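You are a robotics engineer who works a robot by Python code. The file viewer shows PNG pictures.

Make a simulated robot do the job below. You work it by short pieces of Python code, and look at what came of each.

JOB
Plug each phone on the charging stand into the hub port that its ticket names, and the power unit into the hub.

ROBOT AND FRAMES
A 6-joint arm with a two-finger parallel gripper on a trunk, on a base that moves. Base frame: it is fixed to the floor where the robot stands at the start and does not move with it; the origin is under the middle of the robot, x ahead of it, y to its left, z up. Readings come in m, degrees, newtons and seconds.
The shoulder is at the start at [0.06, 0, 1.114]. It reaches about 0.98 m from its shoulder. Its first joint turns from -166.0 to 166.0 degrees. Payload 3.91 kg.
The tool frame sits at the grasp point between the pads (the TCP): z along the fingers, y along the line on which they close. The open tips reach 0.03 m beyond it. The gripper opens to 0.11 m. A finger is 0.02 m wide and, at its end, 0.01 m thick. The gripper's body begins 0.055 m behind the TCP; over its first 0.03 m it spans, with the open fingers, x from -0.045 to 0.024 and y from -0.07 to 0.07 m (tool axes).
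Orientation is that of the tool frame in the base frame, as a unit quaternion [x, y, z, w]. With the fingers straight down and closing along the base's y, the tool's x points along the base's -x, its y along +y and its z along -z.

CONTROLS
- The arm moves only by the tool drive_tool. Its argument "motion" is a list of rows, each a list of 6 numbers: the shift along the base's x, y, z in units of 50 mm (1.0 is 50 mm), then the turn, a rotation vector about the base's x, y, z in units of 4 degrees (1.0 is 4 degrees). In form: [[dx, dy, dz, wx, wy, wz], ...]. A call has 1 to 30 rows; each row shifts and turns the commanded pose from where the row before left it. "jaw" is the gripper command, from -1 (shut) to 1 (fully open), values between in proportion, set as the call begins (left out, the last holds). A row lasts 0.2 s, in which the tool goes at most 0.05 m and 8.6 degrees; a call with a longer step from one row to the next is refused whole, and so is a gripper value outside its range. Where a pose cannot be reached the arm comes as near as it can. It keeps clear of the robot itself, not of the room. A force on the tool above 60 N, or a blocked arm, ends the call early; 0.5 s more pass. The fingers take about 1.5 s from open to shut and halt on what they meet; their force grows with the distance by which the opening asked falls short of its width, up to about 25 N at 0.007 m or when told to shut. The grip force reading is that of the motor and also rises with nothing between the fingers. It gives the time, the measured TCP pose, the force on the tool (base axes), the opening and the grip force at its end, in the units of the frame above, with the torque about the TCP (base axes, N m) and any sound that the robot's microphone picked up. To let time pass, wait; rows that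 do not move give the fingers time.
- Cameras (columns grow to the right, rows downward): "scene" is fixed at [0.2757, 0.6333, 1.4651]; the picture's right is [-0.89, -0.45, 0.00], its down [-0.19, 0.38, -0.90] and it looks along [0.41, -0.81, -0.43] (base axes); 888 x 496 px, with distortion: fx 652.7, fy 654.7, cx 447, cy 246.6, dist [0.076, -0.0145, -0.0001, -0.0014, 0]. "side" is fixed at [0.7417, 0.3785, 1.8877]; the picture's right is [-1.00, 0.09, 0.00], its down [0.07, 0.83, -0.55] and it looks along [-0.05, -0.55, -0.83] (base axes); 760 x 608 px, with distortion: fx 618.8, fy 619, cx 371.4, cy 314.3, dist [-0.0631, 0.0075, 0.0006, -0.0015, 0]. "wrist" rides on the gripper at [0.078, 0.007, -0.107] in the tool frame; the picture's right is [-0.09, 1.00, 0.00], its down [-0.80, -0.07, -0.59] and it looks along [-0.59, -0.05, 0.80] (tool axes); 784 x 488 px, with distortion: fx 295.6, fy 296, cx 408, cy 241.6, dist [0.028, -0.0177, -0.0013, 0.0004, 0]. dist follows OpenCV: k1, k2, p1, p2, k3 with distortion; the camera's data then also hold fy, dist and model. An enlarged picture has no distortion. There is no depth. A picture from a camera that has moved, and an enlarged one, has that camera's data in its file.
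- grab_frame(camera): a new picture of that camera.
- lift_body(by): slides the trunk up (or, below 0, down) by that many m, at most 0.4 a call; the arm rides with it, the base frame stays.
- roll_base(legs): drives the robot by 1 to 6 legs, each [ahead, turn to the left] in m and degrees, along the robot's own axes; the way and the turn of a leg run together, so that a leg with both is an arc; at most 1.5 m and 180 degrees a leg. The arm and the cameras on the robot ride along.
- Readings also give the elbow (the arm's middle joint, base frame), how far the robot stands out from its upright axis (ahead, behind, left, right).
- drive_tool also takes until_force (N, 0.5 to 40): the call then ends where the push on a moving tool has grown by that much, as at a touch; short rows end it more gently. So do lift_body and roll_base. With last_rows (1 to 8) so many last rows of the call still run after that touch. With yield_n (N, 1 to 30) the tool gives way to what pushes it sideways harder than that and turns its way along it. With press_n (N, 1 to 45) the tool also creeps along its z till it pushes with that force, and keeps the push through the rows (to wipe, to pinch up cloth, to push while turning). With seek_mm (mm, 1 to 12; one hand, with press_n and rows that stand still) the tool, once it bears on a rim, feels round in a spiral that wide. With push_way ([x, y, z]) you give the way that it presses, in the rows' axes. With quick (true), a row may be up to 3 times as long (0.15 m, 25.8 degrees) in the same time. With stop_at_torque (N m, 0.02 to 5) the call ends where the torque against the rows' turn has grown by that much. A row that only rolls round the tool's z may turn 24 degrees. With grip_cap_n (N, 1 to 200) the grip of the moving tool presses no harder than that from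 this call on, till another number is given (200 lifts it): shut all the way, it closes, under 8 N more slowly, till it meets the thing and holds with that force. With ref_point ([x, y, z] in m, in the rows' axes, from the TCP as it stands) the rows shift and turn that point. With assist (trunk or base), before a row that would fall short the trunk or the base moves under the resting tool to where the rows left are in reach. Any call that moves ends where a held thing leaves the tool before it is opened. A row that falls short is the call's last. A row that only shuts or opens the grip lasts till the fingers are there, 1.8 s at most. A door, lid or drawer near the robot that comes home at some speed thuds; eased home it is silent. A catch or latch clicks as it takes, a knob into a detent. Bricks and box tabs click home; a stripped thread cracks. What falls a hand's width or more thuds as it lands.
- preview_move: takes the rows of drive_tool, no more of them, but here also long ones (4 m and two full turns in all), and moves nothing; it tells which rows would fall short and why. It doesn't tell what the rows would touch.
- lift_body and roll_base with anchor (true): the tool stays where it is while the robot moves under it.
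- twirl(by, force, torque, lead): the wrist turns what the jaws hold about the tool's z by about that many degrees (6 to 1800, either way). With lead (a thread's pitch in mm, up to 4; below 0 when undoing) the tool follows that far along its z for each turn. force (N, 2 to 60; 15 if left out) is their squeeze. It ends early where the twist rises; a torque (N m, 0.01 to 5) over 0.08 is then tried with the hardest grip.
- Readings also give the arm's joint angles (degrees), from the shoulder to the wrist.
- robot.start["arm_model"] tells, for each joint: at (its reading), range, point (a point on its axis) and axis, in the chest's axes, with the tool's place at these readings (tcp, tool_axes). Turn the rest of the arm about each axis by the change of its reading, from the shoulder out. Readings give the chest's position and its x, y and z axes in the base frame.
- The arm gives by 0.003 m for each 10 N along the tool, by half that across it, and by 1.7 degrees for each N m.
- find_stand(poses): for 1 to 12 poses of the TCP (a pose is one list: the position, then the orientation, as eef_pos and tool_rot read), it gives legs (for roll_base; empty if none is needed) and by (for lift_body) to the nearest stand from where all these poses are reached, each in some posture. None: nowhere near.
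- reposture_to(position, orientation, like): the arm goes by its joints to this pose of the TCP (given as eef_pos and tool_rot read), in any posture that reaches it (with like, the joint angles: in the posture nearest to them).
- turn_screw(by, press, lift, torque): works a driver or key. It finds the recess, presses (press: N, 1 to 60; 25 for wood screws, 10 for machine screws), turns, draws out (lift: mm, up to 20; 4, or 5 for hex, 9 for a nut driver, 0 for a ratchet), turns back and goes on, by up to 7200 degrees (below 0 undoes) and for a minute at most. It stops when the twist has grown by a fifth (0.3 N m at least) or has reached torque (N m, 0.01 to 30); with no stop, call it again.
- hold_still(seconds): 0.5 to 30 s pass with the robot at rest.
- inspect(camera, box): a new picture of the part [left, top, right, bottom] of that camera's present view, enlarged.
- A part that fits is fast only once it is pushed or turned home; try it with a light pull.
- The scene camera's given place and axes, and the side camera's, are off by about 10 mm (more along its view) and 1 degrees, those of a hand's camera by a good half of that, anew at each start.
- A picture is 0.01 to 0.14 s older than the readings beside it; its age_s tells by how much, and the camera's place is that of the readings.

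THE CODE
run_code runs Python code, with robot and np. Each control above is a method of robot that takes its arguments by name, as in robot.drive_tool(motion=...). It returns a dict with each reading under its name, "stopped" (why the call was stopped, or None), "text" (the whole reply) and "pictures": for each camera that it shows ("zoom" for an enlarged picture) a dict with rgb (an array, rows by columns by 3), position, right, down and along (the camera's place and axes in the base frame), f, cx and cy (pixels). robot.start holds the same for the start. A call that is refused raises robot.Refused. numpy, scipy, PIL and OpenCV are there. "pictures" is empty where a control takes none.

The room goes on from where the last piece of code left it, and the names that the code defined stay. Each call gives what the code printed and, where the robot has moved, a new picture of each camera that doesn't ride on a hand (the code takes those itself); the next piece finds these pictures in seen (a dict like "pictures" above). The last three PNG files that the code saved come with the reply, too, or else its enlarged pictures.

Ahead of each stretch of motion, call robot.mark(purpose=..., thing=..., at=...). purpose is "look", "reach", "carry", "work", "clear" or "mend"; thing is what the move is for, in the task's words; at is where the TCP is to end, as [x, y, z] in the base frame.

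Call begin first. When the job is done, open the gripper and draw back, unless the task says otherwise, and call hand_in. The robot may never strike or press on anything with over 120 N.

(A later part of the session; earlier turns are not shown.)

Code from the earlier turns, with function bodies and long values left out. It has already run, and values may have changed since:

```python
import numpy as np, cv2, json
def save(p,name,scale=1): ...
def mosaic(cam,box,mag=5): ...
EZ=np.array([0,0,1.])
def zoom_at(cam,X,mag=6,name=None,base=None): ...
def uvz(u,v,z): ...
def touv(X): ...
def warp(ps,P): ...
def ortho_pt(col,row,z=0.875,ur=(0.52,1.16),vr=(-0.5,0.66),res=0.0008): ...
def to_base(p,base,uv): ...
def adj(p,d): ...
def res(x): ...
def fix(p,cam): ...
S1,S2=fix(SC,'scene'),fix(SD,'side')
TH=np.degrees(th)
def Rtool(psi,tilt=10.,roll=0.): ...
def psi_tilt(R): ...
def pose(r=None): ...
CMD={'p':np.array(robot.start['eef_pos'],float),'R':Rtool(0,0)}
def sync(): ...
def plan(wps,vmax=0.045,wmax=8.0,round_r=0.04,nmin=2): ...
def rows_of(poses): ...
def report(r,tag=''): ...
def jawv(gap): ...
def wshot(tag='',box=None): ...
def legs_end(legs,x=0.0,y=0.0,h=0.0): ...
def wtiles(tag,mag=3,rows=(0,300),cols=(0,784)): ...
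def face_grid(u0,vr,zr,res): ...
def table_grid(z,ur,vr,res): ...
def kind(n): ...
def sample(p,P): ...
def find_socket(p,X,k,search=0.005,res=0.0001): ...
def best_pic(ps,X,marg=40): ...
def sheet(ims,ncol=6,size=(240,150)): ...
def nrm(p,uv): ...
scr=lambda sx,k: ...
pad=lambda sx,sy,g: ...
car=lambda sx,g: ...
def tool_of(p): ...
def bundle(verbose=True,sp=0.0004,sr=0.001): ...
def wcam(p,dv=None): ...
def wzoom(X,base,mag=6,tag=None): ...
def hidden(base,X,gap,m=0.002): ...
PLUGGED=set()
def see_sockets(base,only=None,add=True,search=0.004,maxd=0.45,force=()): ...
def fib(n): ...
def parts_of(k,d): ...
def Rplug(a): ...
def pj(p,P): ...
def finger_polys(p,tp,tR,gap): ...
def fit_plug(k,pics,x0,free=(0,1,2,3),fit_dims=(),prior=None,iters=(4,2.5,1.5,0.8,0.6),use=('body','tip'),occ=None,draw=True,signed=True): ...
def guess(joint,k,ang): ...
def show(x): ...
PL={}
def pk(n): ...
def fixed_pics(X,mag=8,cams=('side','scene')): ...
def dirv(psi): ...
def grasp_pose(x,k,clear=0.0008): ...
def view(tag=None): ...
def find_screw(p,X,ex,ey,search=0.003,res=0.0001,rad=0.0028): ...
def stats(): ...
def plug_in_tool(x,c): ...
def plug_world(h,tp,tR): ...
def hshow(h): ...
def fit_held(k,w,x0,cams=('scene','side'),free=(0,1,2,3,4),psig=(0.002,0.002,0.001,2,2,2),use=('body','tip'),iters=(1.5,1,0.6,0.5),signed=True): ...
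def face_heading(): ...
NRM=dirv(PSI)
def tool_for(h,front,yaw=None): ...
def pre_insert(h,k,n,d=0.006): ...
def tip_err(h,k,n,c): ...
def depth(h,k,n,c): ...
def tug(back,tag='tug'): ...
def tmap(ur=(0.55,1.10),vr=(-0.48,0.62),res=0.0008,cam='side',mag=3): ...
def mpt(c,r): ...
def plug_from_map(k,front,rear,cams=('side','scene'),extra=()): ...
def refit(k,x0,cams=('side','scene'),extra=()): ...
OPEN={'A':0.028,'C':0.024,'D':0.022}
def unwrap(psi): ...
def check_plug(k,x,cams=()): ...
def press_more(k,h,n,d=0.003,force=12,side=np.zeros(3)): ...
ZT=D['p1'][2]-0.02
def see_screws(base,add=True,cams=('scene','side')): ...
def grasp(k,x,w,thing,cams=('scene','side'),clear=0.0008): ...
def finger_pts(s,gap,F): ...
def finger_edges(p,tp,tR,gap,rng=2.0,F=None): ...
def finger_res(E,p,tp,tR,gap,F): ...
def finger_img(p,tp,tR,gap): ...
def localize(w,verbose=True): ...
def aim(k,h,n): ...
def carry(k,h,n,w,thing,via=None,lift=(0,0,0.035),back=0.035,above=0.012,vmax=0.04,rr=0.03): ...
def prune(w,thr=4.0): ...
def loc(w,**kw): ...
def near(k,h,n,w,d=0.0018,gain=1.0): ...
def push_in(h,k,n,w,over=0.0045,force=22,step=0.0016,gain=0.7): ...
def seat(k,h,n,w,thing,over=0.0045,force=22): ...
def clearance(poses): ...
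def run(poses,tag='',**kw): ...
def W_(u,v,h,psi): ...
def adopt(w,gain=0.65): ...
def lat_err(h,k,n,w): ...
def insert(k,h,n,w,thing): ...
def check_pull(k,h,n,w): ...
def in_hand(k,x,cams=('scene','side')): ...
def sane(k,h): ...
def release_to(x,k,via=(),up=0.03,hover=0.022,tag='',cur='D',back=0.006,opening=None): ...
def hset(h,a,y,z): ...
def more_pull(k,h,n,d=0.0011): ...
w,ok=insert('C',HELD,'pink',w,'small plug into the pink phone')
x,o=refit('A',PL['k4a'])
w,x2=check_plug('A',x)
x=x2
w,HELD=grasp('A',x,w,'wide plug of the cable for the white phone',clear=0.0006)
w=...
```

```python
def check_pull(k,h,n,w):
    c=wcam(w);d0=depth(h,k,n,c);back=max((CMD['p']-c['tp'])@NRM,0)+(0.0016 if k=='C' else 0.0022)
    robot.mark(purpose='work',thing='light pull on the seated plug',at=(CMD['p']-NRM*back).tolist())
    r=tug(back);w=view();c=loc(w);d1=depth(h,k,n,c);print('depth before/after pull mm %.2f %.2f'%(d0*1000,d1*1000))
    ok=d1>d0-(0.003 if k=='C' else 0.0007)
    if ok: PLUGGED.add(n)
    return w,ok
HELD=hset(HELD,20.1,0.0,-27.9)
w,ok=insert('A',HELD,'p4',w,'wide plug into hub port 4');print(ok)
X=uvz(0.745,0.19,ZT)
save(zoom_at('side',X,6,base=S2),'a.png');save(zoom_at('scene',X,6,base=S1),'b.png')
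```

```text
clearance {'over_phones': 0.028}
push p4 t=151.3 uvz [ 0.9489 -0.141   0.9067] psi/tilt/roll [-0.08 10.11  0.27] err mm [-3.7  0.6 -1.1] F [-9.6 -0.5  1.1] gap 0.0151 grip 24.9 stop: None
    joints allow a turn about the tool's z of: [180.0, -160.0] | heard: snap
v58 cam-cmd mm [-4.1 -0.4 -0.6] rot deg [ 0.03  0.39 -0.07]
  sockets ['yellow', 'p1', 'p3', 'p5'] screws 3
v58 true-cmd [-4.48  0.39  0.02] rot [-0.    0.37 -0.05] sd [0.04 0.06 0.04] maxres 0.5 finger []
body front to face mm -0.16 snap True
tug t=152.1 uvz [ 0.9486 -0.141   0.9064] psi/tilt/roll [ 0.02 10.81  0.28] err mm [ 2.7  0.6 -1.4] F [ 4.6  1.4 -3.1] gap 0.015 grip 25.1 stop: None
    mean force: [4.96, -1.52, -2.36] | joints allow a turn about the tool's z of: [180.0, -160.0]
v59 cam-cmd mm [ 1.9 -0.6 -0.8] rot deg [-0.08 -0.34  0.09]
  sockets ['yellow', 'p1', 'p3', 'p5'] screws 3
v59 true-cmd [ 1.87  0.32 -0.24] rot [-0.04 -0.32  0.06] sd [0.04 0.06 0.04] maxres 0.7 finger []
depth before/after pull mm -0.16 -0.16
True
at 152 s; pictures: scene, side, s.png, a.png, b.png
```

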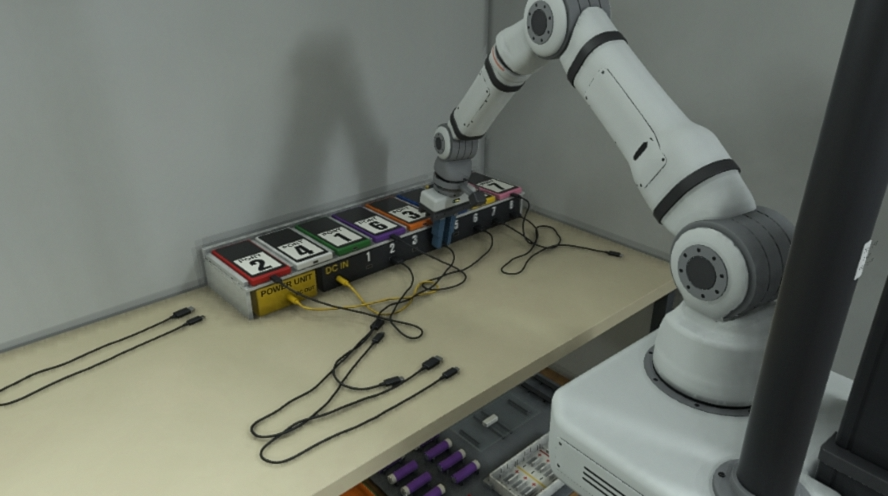

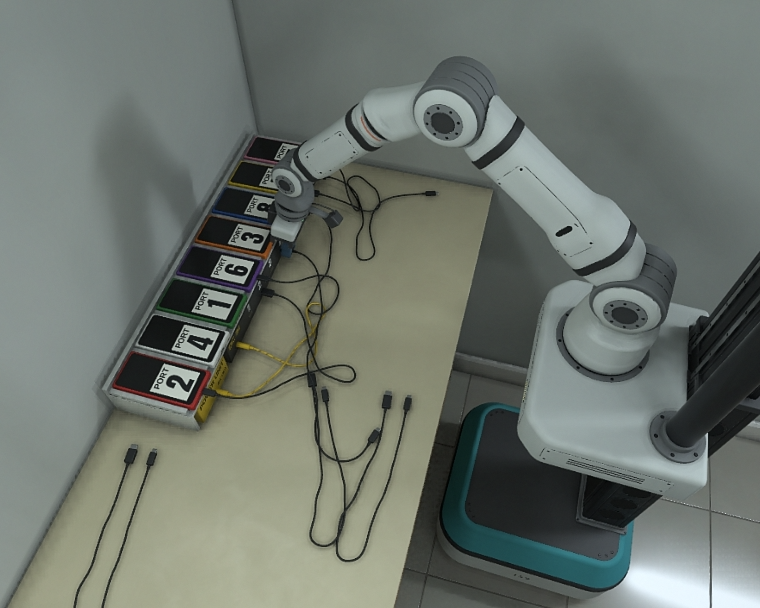

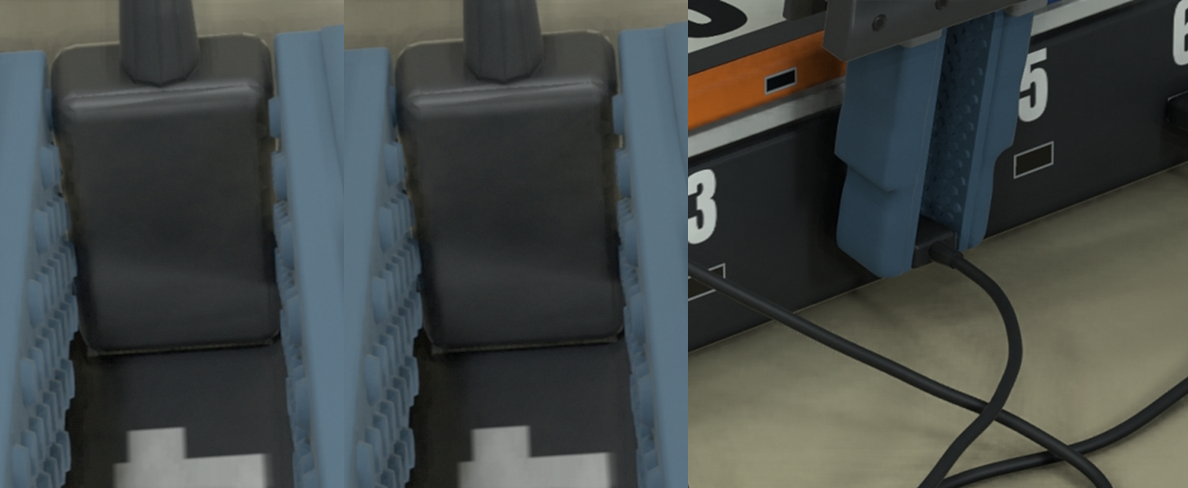

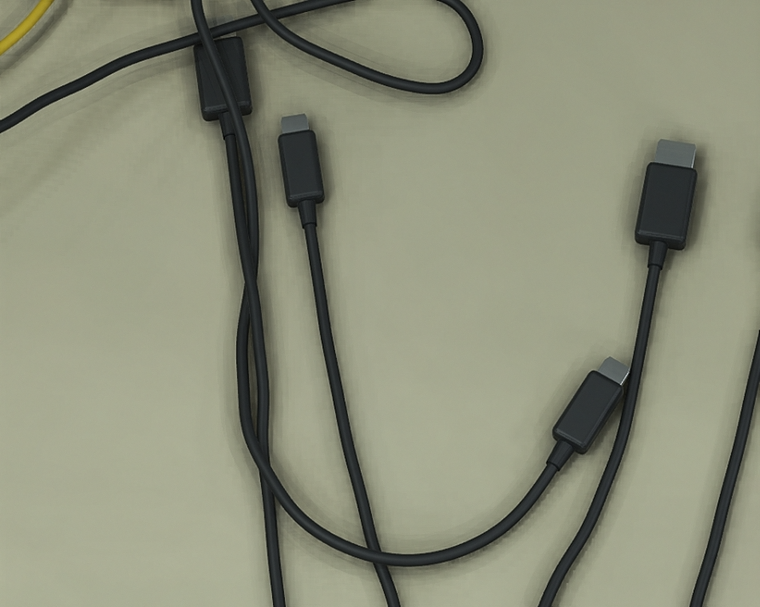

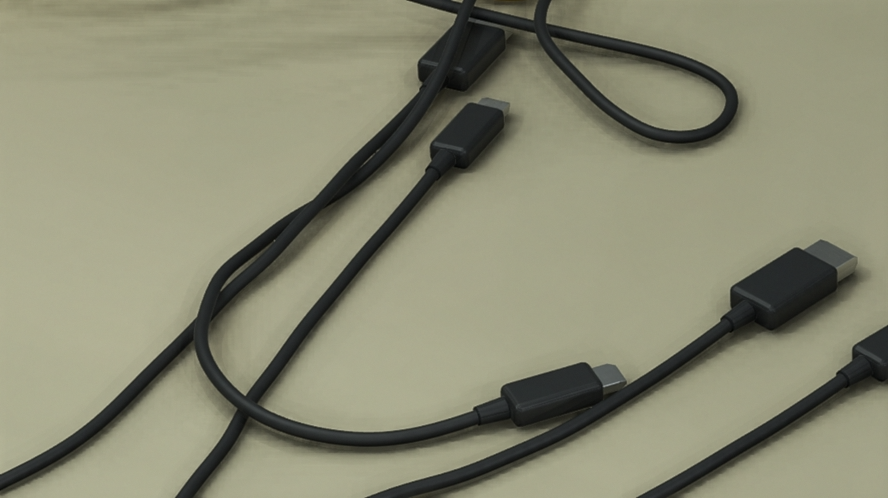

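```python
save(tmap((0.55,1.02),(-0.25,0.55)),'m.png')
x,o=plug_from_map('C',(440,442),(413,433))
def local_map(x,ps,ar=(-0.09,0.04),lr=(-0.05,0.05),res=0.0002,z=0.002,fing=()):
    d=dirv(x[3]);l=np.cross(EZ,d);aa,ll=np.meshgrid(np.arange(ar[1],ar[0],-res),np.arange(lr[1],lr[0],-res),indexing='ij')
    P=np.r_[x[:2],ZT+z]+aa[...,None]*d+ll[...,None]*l;im=(255*(warp(ps,P)/255.)**0.8).astype(np.uint8)
    for a in np.arange(ar[0],ar[1],0.01):
        r_=int(round((ar[1]-a)/res));cv2.putText(im,'%d'%round(a*1000),(2,r_+4),0,0.4,(255,0,0),1)
        for b in np.arange(lr[0],lr[1],0.01): cv2.circle(im,(int(round((lr[1]-b)/res)),r_),1,(255,0,0),-1)
    for b in np.arange(lr[0],lr[1],0.01): cv2.putText(im,'%d'%round(b*1000),(int(round((lr[1]-b)/res))-8,12),0,0.4,(255,0,0),1)
    for a0,l0,l1 in fing: cv2.rectangle(im,(int((lr[1]-l0)/res),int((ar[1]-a0-0.0105)/res)),(int((lr[1]-l1)/res),int((ar[1]-a0+0.0105)/res)),(0,80,255),1)
    return im
ps=fixed_pics(x[:3]-0.025*dirv(x[3]),6)
save(np.hstack([local_map(x,[p],fing=[(-0.0137,-0.008,-0.0188),(-0.0137,0.016,0.0268)]) for p in ps]),'a.png')
X=uvz(0.78,0.19,ZT+0.004)
save(np.hstack([(255*(zoom_at(c_,X,14,base=b_)['rgb'][:490,150:650]/255.)**0.6).astype(np.uint8) for c_,b_ in(('side',S2),('scene',S1))]),'b.png')
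```

```text
plug [   0.6662    0.1981    0.8641 -105.8664    0.        0.    ] edges [76, 84] inl 0.98
at 152 s; pictures: m.png, a.png, b.png
```

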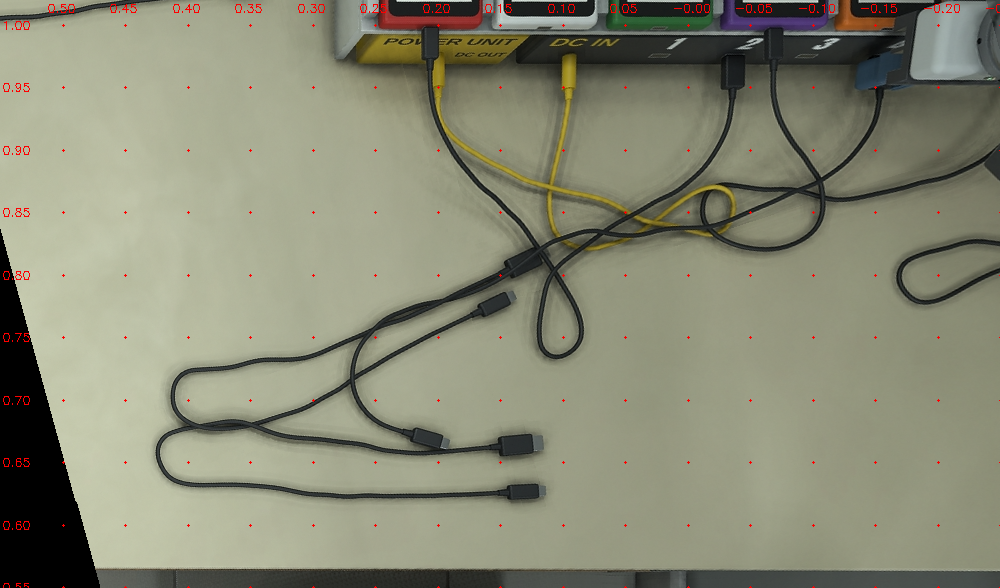

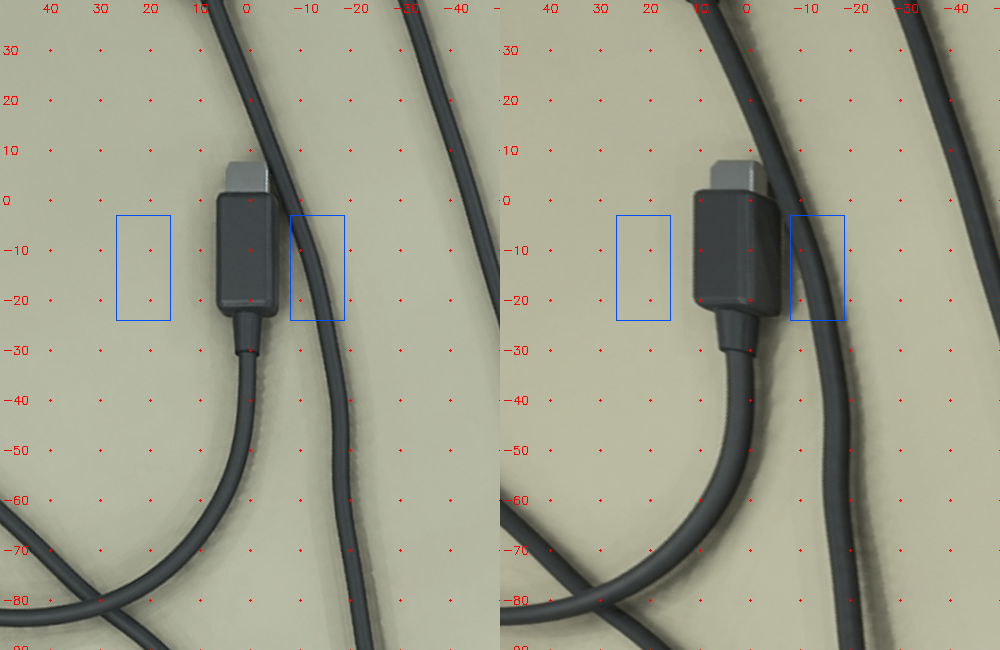

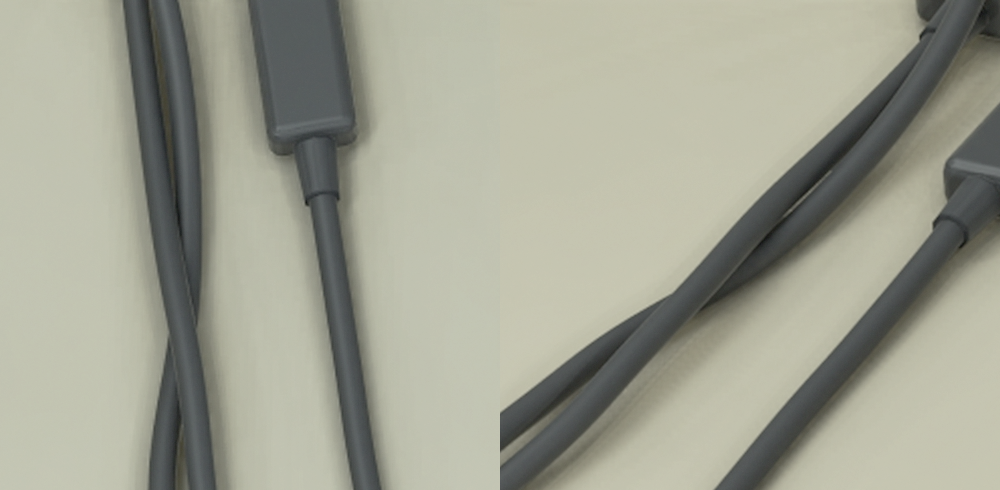

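```python
pics=fixed_pics(x[:3]-0.01*dirv(x[3]),8)
x6,d_,o=fit_plug('C',pics,x,free=(0,1,2,3,4,5),use=('body','tip'),iters=(1,0.7,0.5));print(show(x6),o['info'])
xk4c=x.copy();d=dirv(x[3]);l=np.cross(EZ,d)
TILT=2.
xs=x.copy();xs[:3]+=-d*(0.050-0.0137)+l*0.0077
p0=CMD['p'].copy();a0=psi_tilt(CMD['R'])[0];g=grasp_pose(xs,'C');psi=unwrap(x[3])
poses=plan([(p0+[0,0,0.05]-NRM*0.008,a0,10),(uvz(0.85,-0.06,ZT+0.135),TH-30,8),(g+[0,0,0.07],psi,TILT),(g+[0,0,0.018],psi,TILT)],round_r=0.03)
print(robot.preview_move(motion=rows_of(poses))['text'])
robot.mark(purpose='clear',thing='plug just seated',at=(p0+[0,0,0.05]).tolist())
run([(CMD['p'],CMD['R'])],'open',jaw=jawv(OPEN['A']))
robot.mark(purpose='reach',thing='small plug of the cable in port 4',at=grasp_pose(x,'C').tolist())
r=run(poses,'pre k4c',jaw=jawv(0.022))
w,x2=check_plug('C',x)
c=wcam(w);print('tool in plug frame mm',np.round(np.array([(c['tp']-g)@d,(c['tp']-g)@l,(c['tp']-g)[2]])*1000,1))
ps=[wcam(w),wcam(wzoom(x[:3]-0.035*d,w,3))]
save(local_map(x2,ps,fing=[(-0.050,-0.0033,-0.0138),(-0.050,0.0187,0.0292)]),'b.png')
```

```text
[   0.6662    0.1979    0.8641 -105.9864   -0.0296   -0.8112] edges [106, 113] inl 0.97
every row is in reach
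open t=153.6 uvz [ 0.949  -0.1411  0.9062] psi/tilt/roll [-0.1  10.7   0.27] err mm [ 3.   0.5 -1.6] F [0.6 0.1 0.8] gap 0.0278 grip 0.1 stop: None
    mean force: [-0.52, 0.02, -0.35] | joints allow a turn about the tool's z of: [180.0, -160.0]
   clearance {}
pre k4c t=157.4 uvz [0.686  0.2462 0.9083] psi/tilt/roll [-105.72    2.31    0.  ] err mm [-1.6  1.1 -0.9] F [0.3 0.6 0.4] gap 0.022 grip 0.1 stop: None
    joints allow a turn about the tool's z of: [20.0, -310.0]
v60 cam-cmd mm [-3.6  0.8  0.1] rot deg [-0.32  0.07  0.07]
  sockets [] screws 0
v60 true-cmd [-0.49  2.   -0.2 ] rot [-0.31  0.07  0.09] sd [0.13 0.18 0.24] maxres 0.0 finger [(57, 0.06), (74, 0.1)]
was [   0.6662    0.1981    0.8641 -105.8664    0.        0.    ] 
now [   0.6661    0.1983    0.8641 -106.8504    0.        0.    ] edges [67] inl 0.81
tool in plug frame mm [-1.8 -1.  17.8]
at 157 s; pictures: scene, side, a.png, b.png
```

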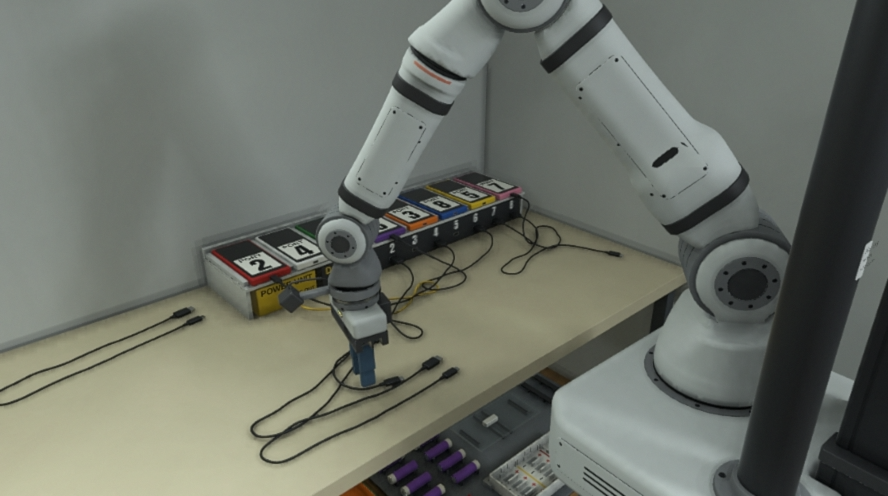

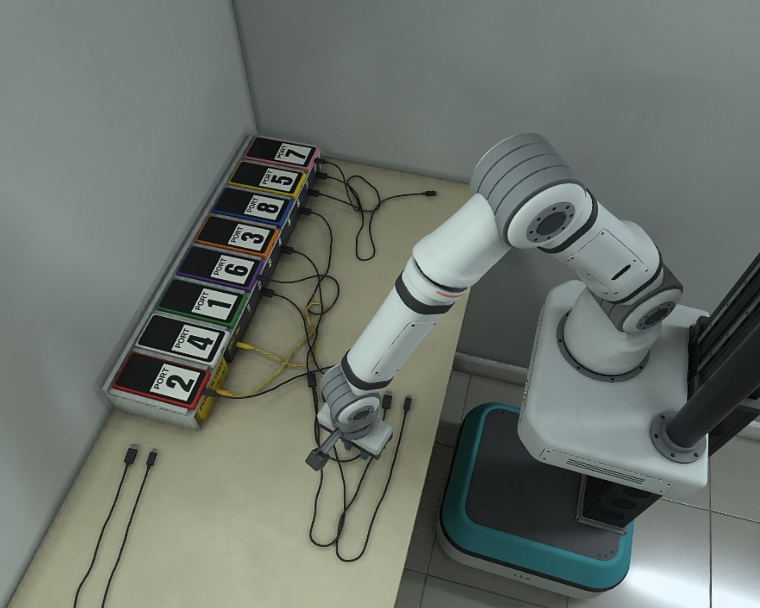

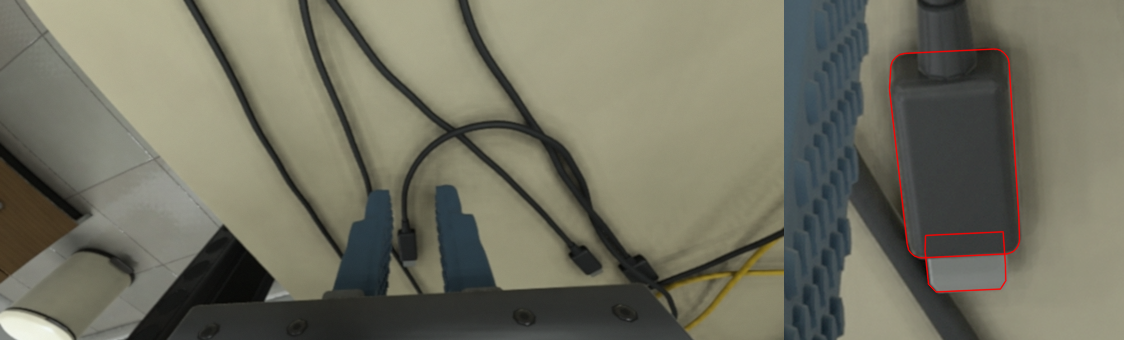

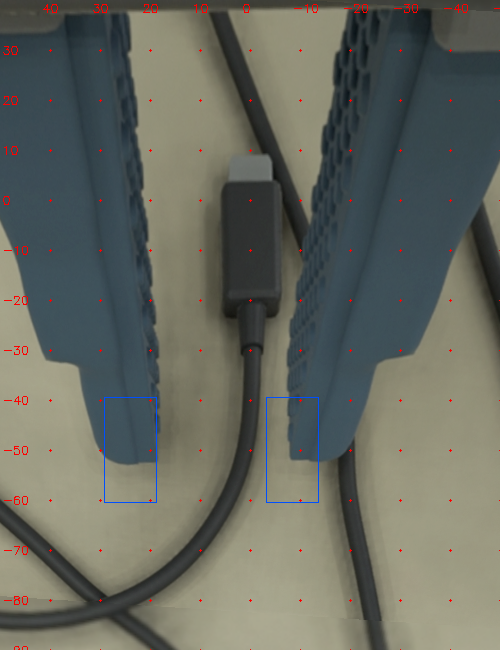

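```python
adopt(w);cl=0.0011
g0=grasp_pose(xs,'C',cl);g2=grasp_pose(x,'C',cl);g1=g2-d*0.026
robot.mark(purpose='reach',thing='small plug of the cable in port 4',at=g2.tolist())
r=run(plan([(g0,psi,TILT),(g1,psi,TILT),(g2,psi,TILT)],vmax=0.005,round_r=0.003),'slide in',until_force=6)
w,x2=check_plug('C',x)
c=wcam(w);print('tool in plug frame mm',np.round(np.array([(c['tp']-g2)@d,(c['tp']-g2)@l,(c['tp']-g2)[2]])*1000,1))
save(np.hstack([(255*(wzoom(x[:3]-0.01*d,w,3)['rgb'][:,100:684]/255.)**0.7).astype(np.uint8),zoom_at('scene',x[:3],8,base=S1)['rgb'][:488,100:750]]),'b.png')
```

```text
clearance {}
slide in t=160.5 uvz [0.6707 0.2104 0.8907] psi/tilt/roll [-105.57    2.2     0.05] err mm [ 0.4 -1.9 -0.8] F [-0.2  0.7 -0.1] gap 0.0223 grip 0.1 stop: None
    joints allow a turn about the tool's z of: [30.0, -310.0]
v61 cam-cmd mm [-1.  -2.7 -1.5] rot deg [-0.17 -0.05  0.15]
  sockets [] screws 0
v61 true-cmd [ 0.94 -0.94 -0.66] rot [-0.18 -0.02  0.21] sd [0.15 0.23 0.31] maxres 0.0 finger [(67, 0.28), (69, 0.25)]
was [   0.6662    0.1981    0.8641 -105.8664    0.        0.    ] 
now [   0.6578    0.1917    0.8641 -118.3245    0.        0.    ] edges [62] inl 0.73
tool in plug frame mm [ 0.6  1.2 -0.7]
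at 161 s; pictures: scene, side, a.png, b.png
```

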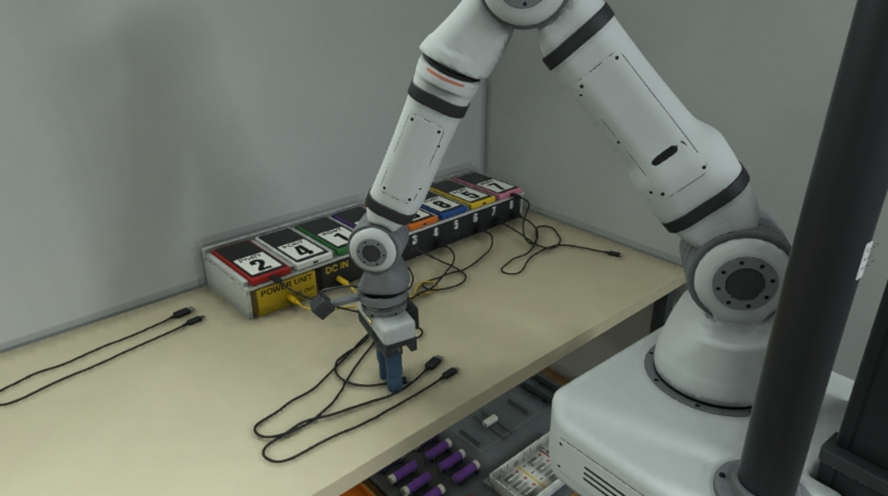

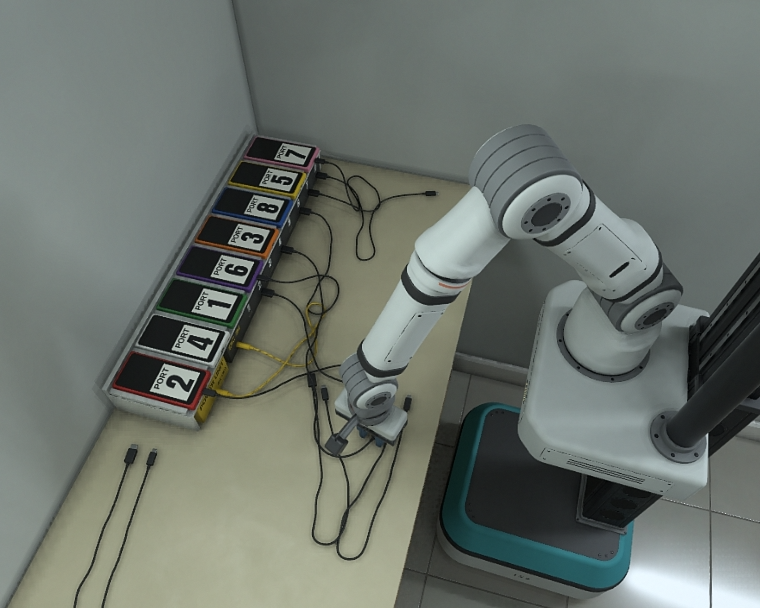

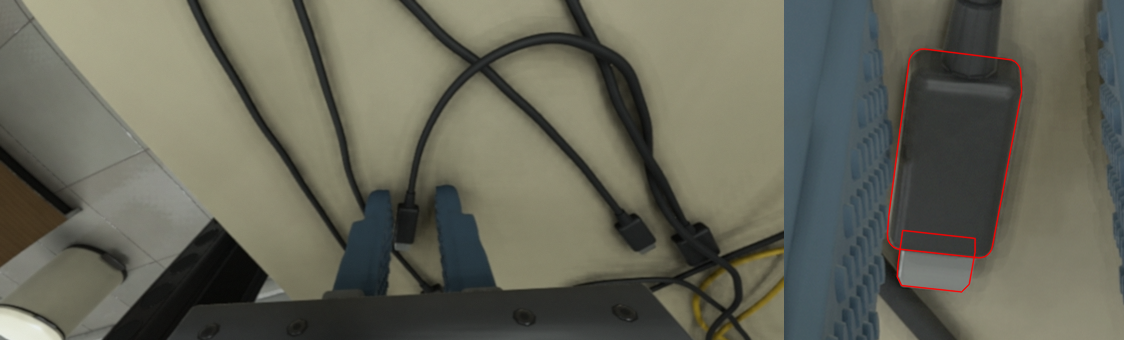

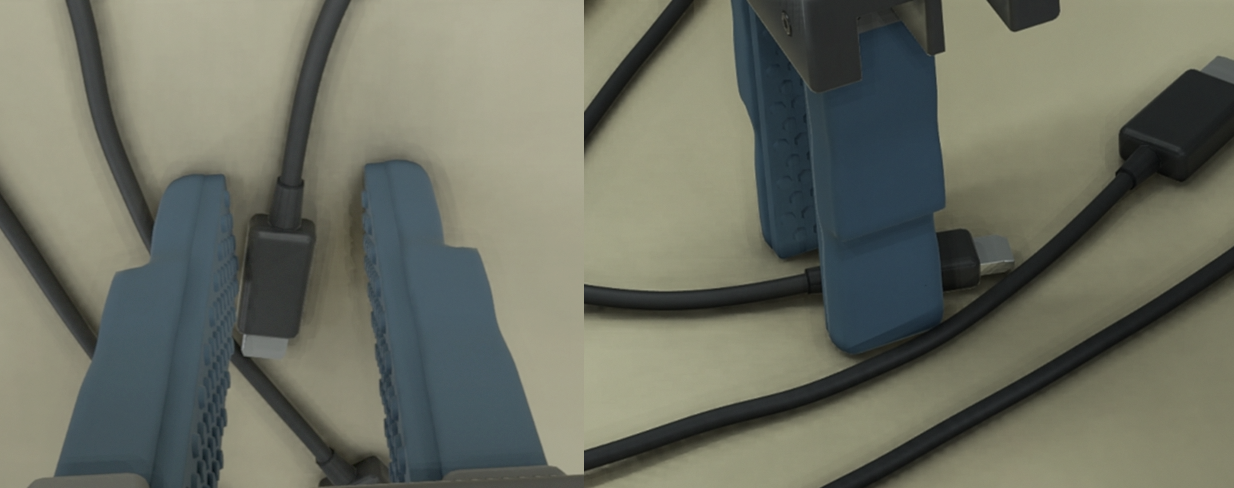

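```python
adopt(w);x=x2.copy();xt=x.copy();xt[3]+=3
g2=grasp_pose(xt,'C',cl)
robot.mark(purpose='reach',thing='small plug of the cable in port 4',at=g2.tolist())
r=run(plan([(g2,unwrap(xt[3]),TILT)],vmax=0.006),'follow',jaw=jawv(0.018),until_force=6)
r=run([(CMD['p'],CMD['R'])],'close',jaw=-1)
w=view();c=loc(w)
save(np.hstack([(255*(wzoom(x[:3]-0.01*d,w,4)['rgb'][:,100:684]/255.)**0.7).astype(np.uint8),zoom_at('scene',x[:3],8,base=S1)['rgb'][:488,100:750]]),'b.png')
x0=x.copy();x0[3]=psi_tilt(c['tR'])[0];x0[:3]-=c['tR'][:,1]*((x[:3]-c['tp'])@c['tR'][:,1])
xh,HELD,o=fit_held('C',w,x0,cams=('scene','side'),free=(0,1,2,3),psig=(0.01,0.01,0.0005,0.5,1,1),iters=(5,3,2,1.2,0.8,0.5,0.4));save(o['img'],'g.png')
```

```text
follow t=161.8 uvz [0.6643 0.2022 0.8912] psi/tilt/roll [-115.12    2.21   -0.02] err mm [ 0.2 -2.8 -0.3] F [-0.6 -0.8  0.4] gap 0.018 grip 0.2 stop: None
    joints allow a turn about the tool's z of: [20.0, -320.0]
close t=162.3 uvz [0.6644 0.2023 0.8909] psi/tilt/roll [-115.27    2.21   -0.02] err mm [ 0.3 -2.7 -0.6] F [ 0.5 -0.5  0.1] gap 0.011 grip 24.6 stop: None
    mean force: [0.23, 0.03, 0.35] | joints allow a turn about the tool's z of: [20.0, -320.0]
v62 cam-cmd mm [-0.7 -2.1  0.5] rot deg [-0.23  0.07  0.01]
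  sockets [] screws 0
v62 true-cmd [ 0.61 -0.95  0.19] rot [-0.2   0.09  0.03] sd [0.14 0.22 0.26] maxres 0.0 finger [(54, 0.16), (66, 0.17)]
plug [   0.6578    0.1895    0.8638 -115.3049    0.        0.    ] in hand [ 16.03  -0.01 -27.95  -0.01  -0.22  -0.01] edges [37, 31, 3] inl 0.92
at 162 s; pictures: scene, side, b.png, g.png
```

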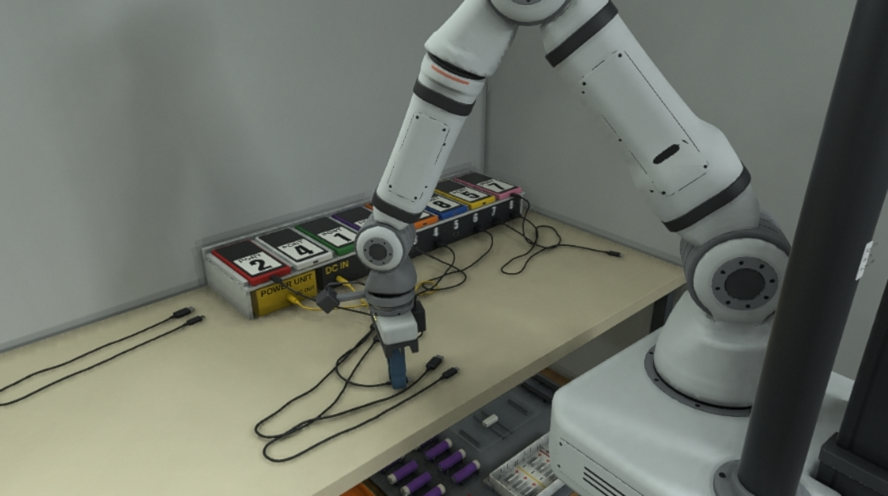

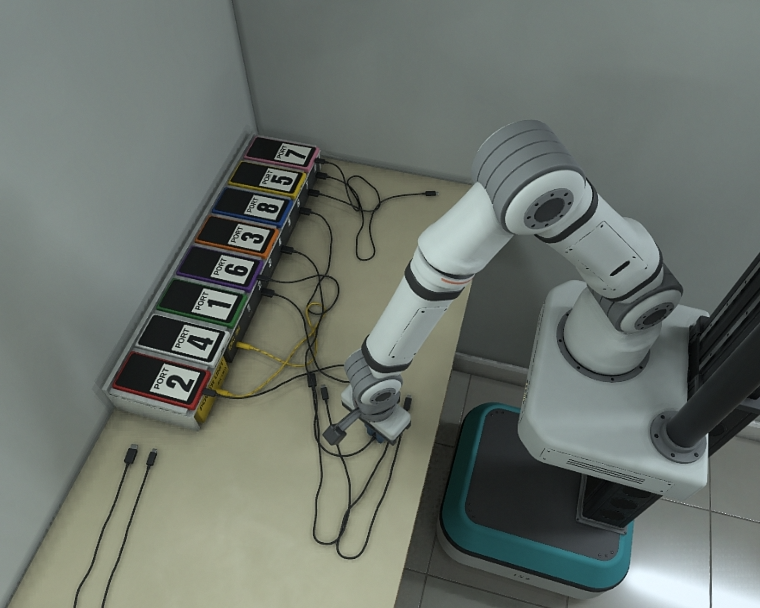

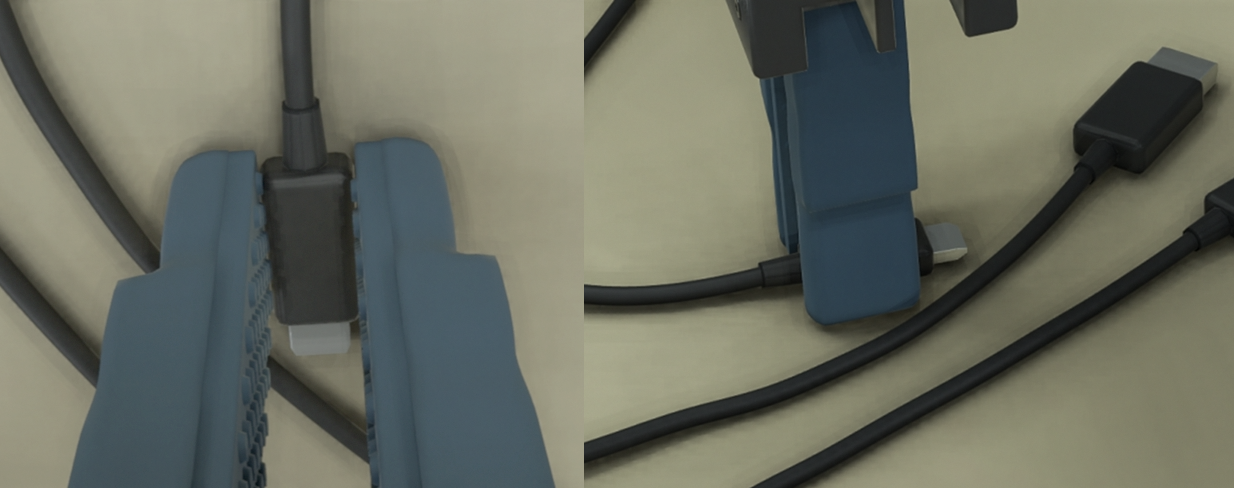

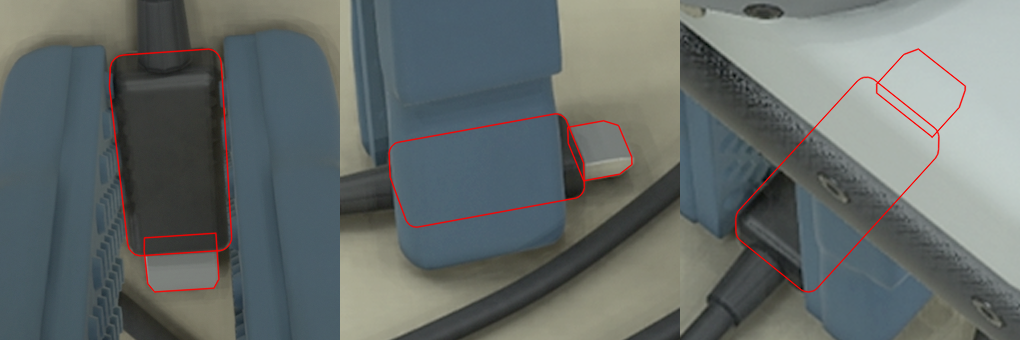

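```python
w,H2=carry('C',HELD,'white',w,'small plug to the white phone (port 4)',lift=(0.012,0.0,0.065),via=[(0.79,0.165,0.135)],back=0.04,above=0.006,rr=0.05,vmax=0.03)
save(tmap((0.55,1.02),(-0.25,0.55)),'m.png')
save(zoom_at('scene',uvz(0.82,0.14,ZT),6,base=S1),'b.png')
```

```text
clearance {}
to white t=166.5 uvz [0.9407 0.1445 0.9579] psi/tilt/roll [-0.04  2.32  0.09] err mm [-0.1 -2.7  1. ] F [-0.7 -0.5  0.5] gap 0.011 grip 24.9 stop: None
    joints allow a turn about the tool's z of: [150.0, -190.0]
v63 cam-cmd mm [ 0.6 -2.9  1.7] rot deg [-0.06 -0.26  0.  ]
  sockets ['white', 'green', 'p1'] screws 6
v63 true-cmd [ 1.32 -2.13  0.38] rot [ 0.01 -0.08  0.01] sd [0.09 0.11 0.13] maxres 1.5 finger [(58, 0.19), (68, 0.09)]
tip-socket mm (ahead,left,up) [-4.64 -2.12  0.42] yaw,pitch,roll [0.01 0.08 0.01]
plug [ 0.958   0.1449  0.9303 -0.3953  1.6776  0.0053] in hand [ 15.8   -0.1  -27.08  -0.24   1.38  -0.01] edges [36, 2] inl 0.82
tip-socket mm (ahead,left,up) [-4.88 -2.23  1.47] yaw,pitch,roll [-0.22  1.68  0.01]
at 166 s; pictures: scene, side, a.png, m.png, b.png
```

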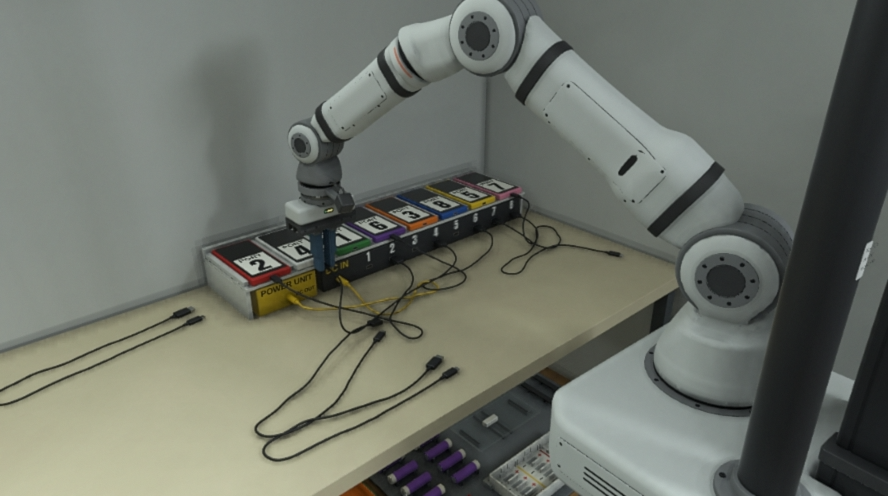

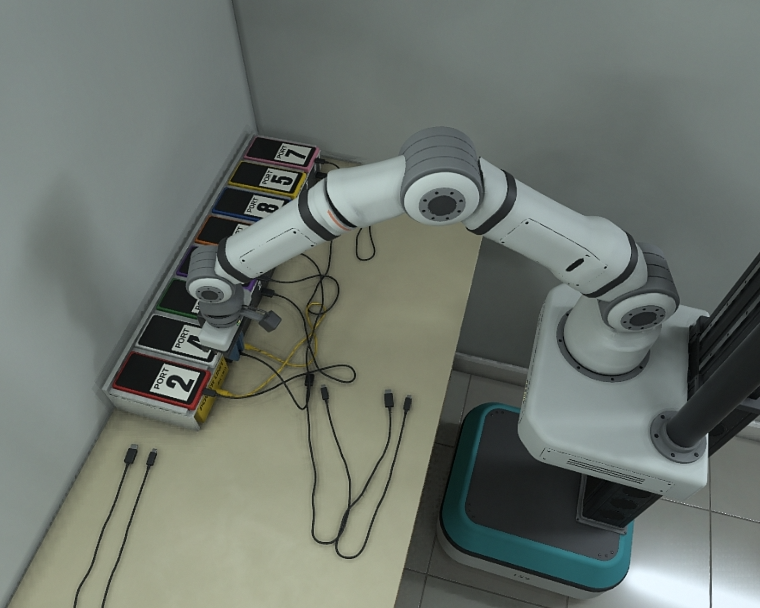

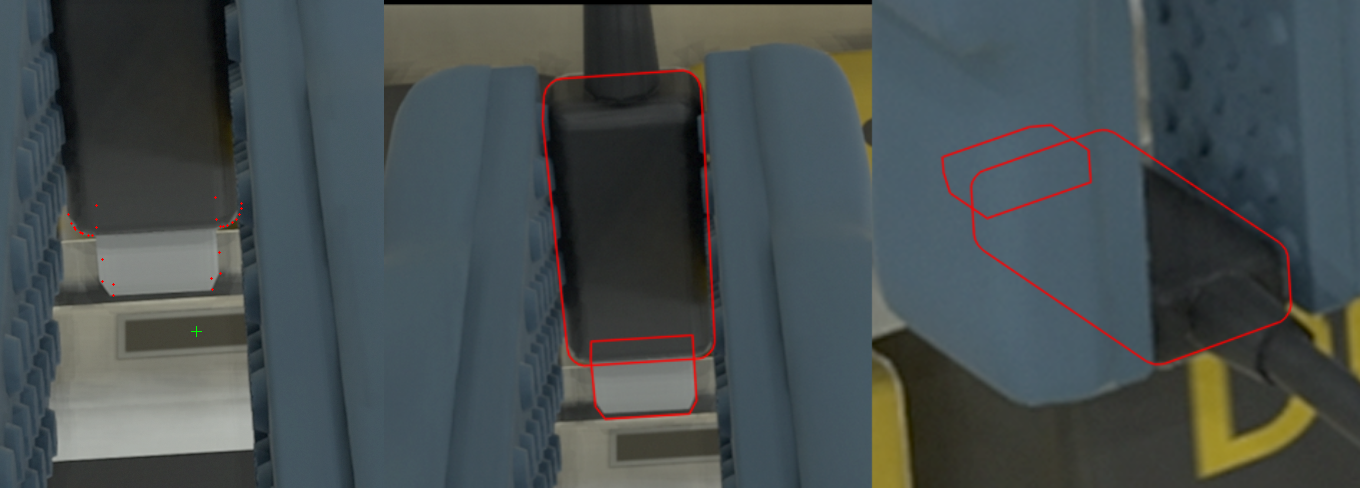

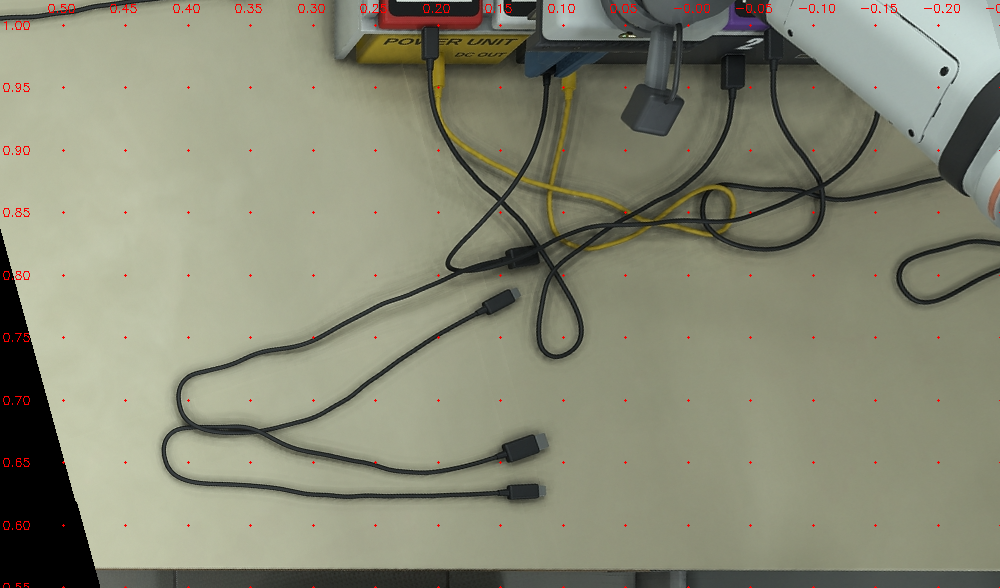

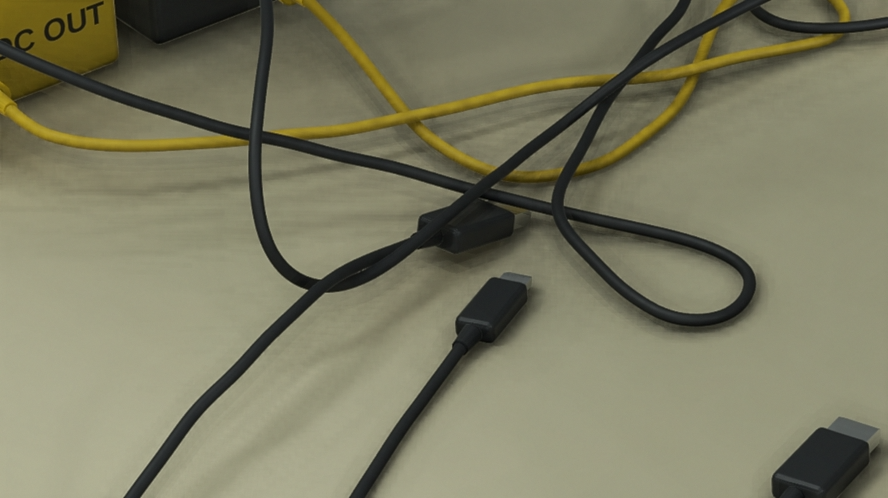

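```python
w,ok=insert('C',HELD,'white',w,'small plug into the white phone');print(ok)
X=uvz(0.81,0.145,ZT+0.005)
gam=lambda im,g=0.65:(255*(im/255.)**g).astype(np.uint8)
save(np.hstack([gam(zoom_at('side',X,11,base=S2)['rgb'][50:548]),gam(zoom_at('scene',X,11,base=S1)['rgb'][:,60:830])]),'b.png')
save(gam(wzoom(X,w,2.5)['rgb']),'a.png')
```

```text
near t=167.0 uvz [0.9431 0.1486 0.9564] psi/tilt/roll [-0.26  2.45 -0.  ] err mm [-1.6  1.5 -0.5] F [ 0.2  0.2 -0.1] gap 0.011 grip 24.8 stop: None
    joints allow a turn about the tool's z of: [150.0, -190.0]
v64 cam-cmd mm [-3.1  0.4  0.4] rot deg [ 0.01 -0.19  0.02]
  sockets ['green', 'p1'] screws 6
v64 true-cmd [-1.58  0.15  0.38] rot [-0.01 -0.16 -0.04] sd [0.13 0.19 0.19] maxres 0.9 finger [(59, 0.16), (65, 0.19)]
tip-socket mm (ahead,left,up) [-3.5   0.12  0.45] yaw,pitch,roll [-0.04  0.16 -0.01]
   clearance {}
push white t=169.3 uvz [0.9544 0.1472 0.9566] psi/tilt/roll [-0.15  1.64 -0.04] err mm [-3.4  0.1 -0.3] F [-10.    3.3   1.3] gap 0.011 grip 25.1 stop: None
    joints allow a turn about the tool's z of: [150.0, -180.0] | heard: snap
v65 cam-cmd mm [-4.  -0.5  0.1] rot deg [ 0.03  0.5  -0.06]
  sockets ['green', 'p1'] screws 6
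v65 true-cmd [-3.33 -0.3   0.13] rot [-0.    0.6  -0.05] sd [0.12 0.19 0.19] maxres 0.7 finger [(68, 0.17), (58, 0.15)]
body front to face mm 0.88 snap True
tug t=170.6 uvz [0.9523 0.146  0.9573] psi/tilt/roll [-0.15  2.23 -0.05] err mm [-0.5 -1.2  0.4] F [ 0.3  1.3 -0.2] gap 0.0109 grip 25.0 stop: None
    mean force: [0.38, -0.53, -1.35] | joints allow a turn about the tool's z of: [150.0, -190.0]
v66 cam-cmd mm [ 0.7 -1.2  0.6] rot deg [-0.02 -0.07 -0.03]
  sockets ['green', 'p1'] screws 5
v66 true-cmd [ 0.18 -0.4   0.41] rot [-0.01  0.02 -0.03] sd [0.13 0.2  0.2 ] maxres 0.8 finger [(66, 0.12), (68, 0.16)]
depth before/after pull mm 0.88 -0.26
True
at 171 s; pictures: scene, side, s.png, b.png, a.png
```

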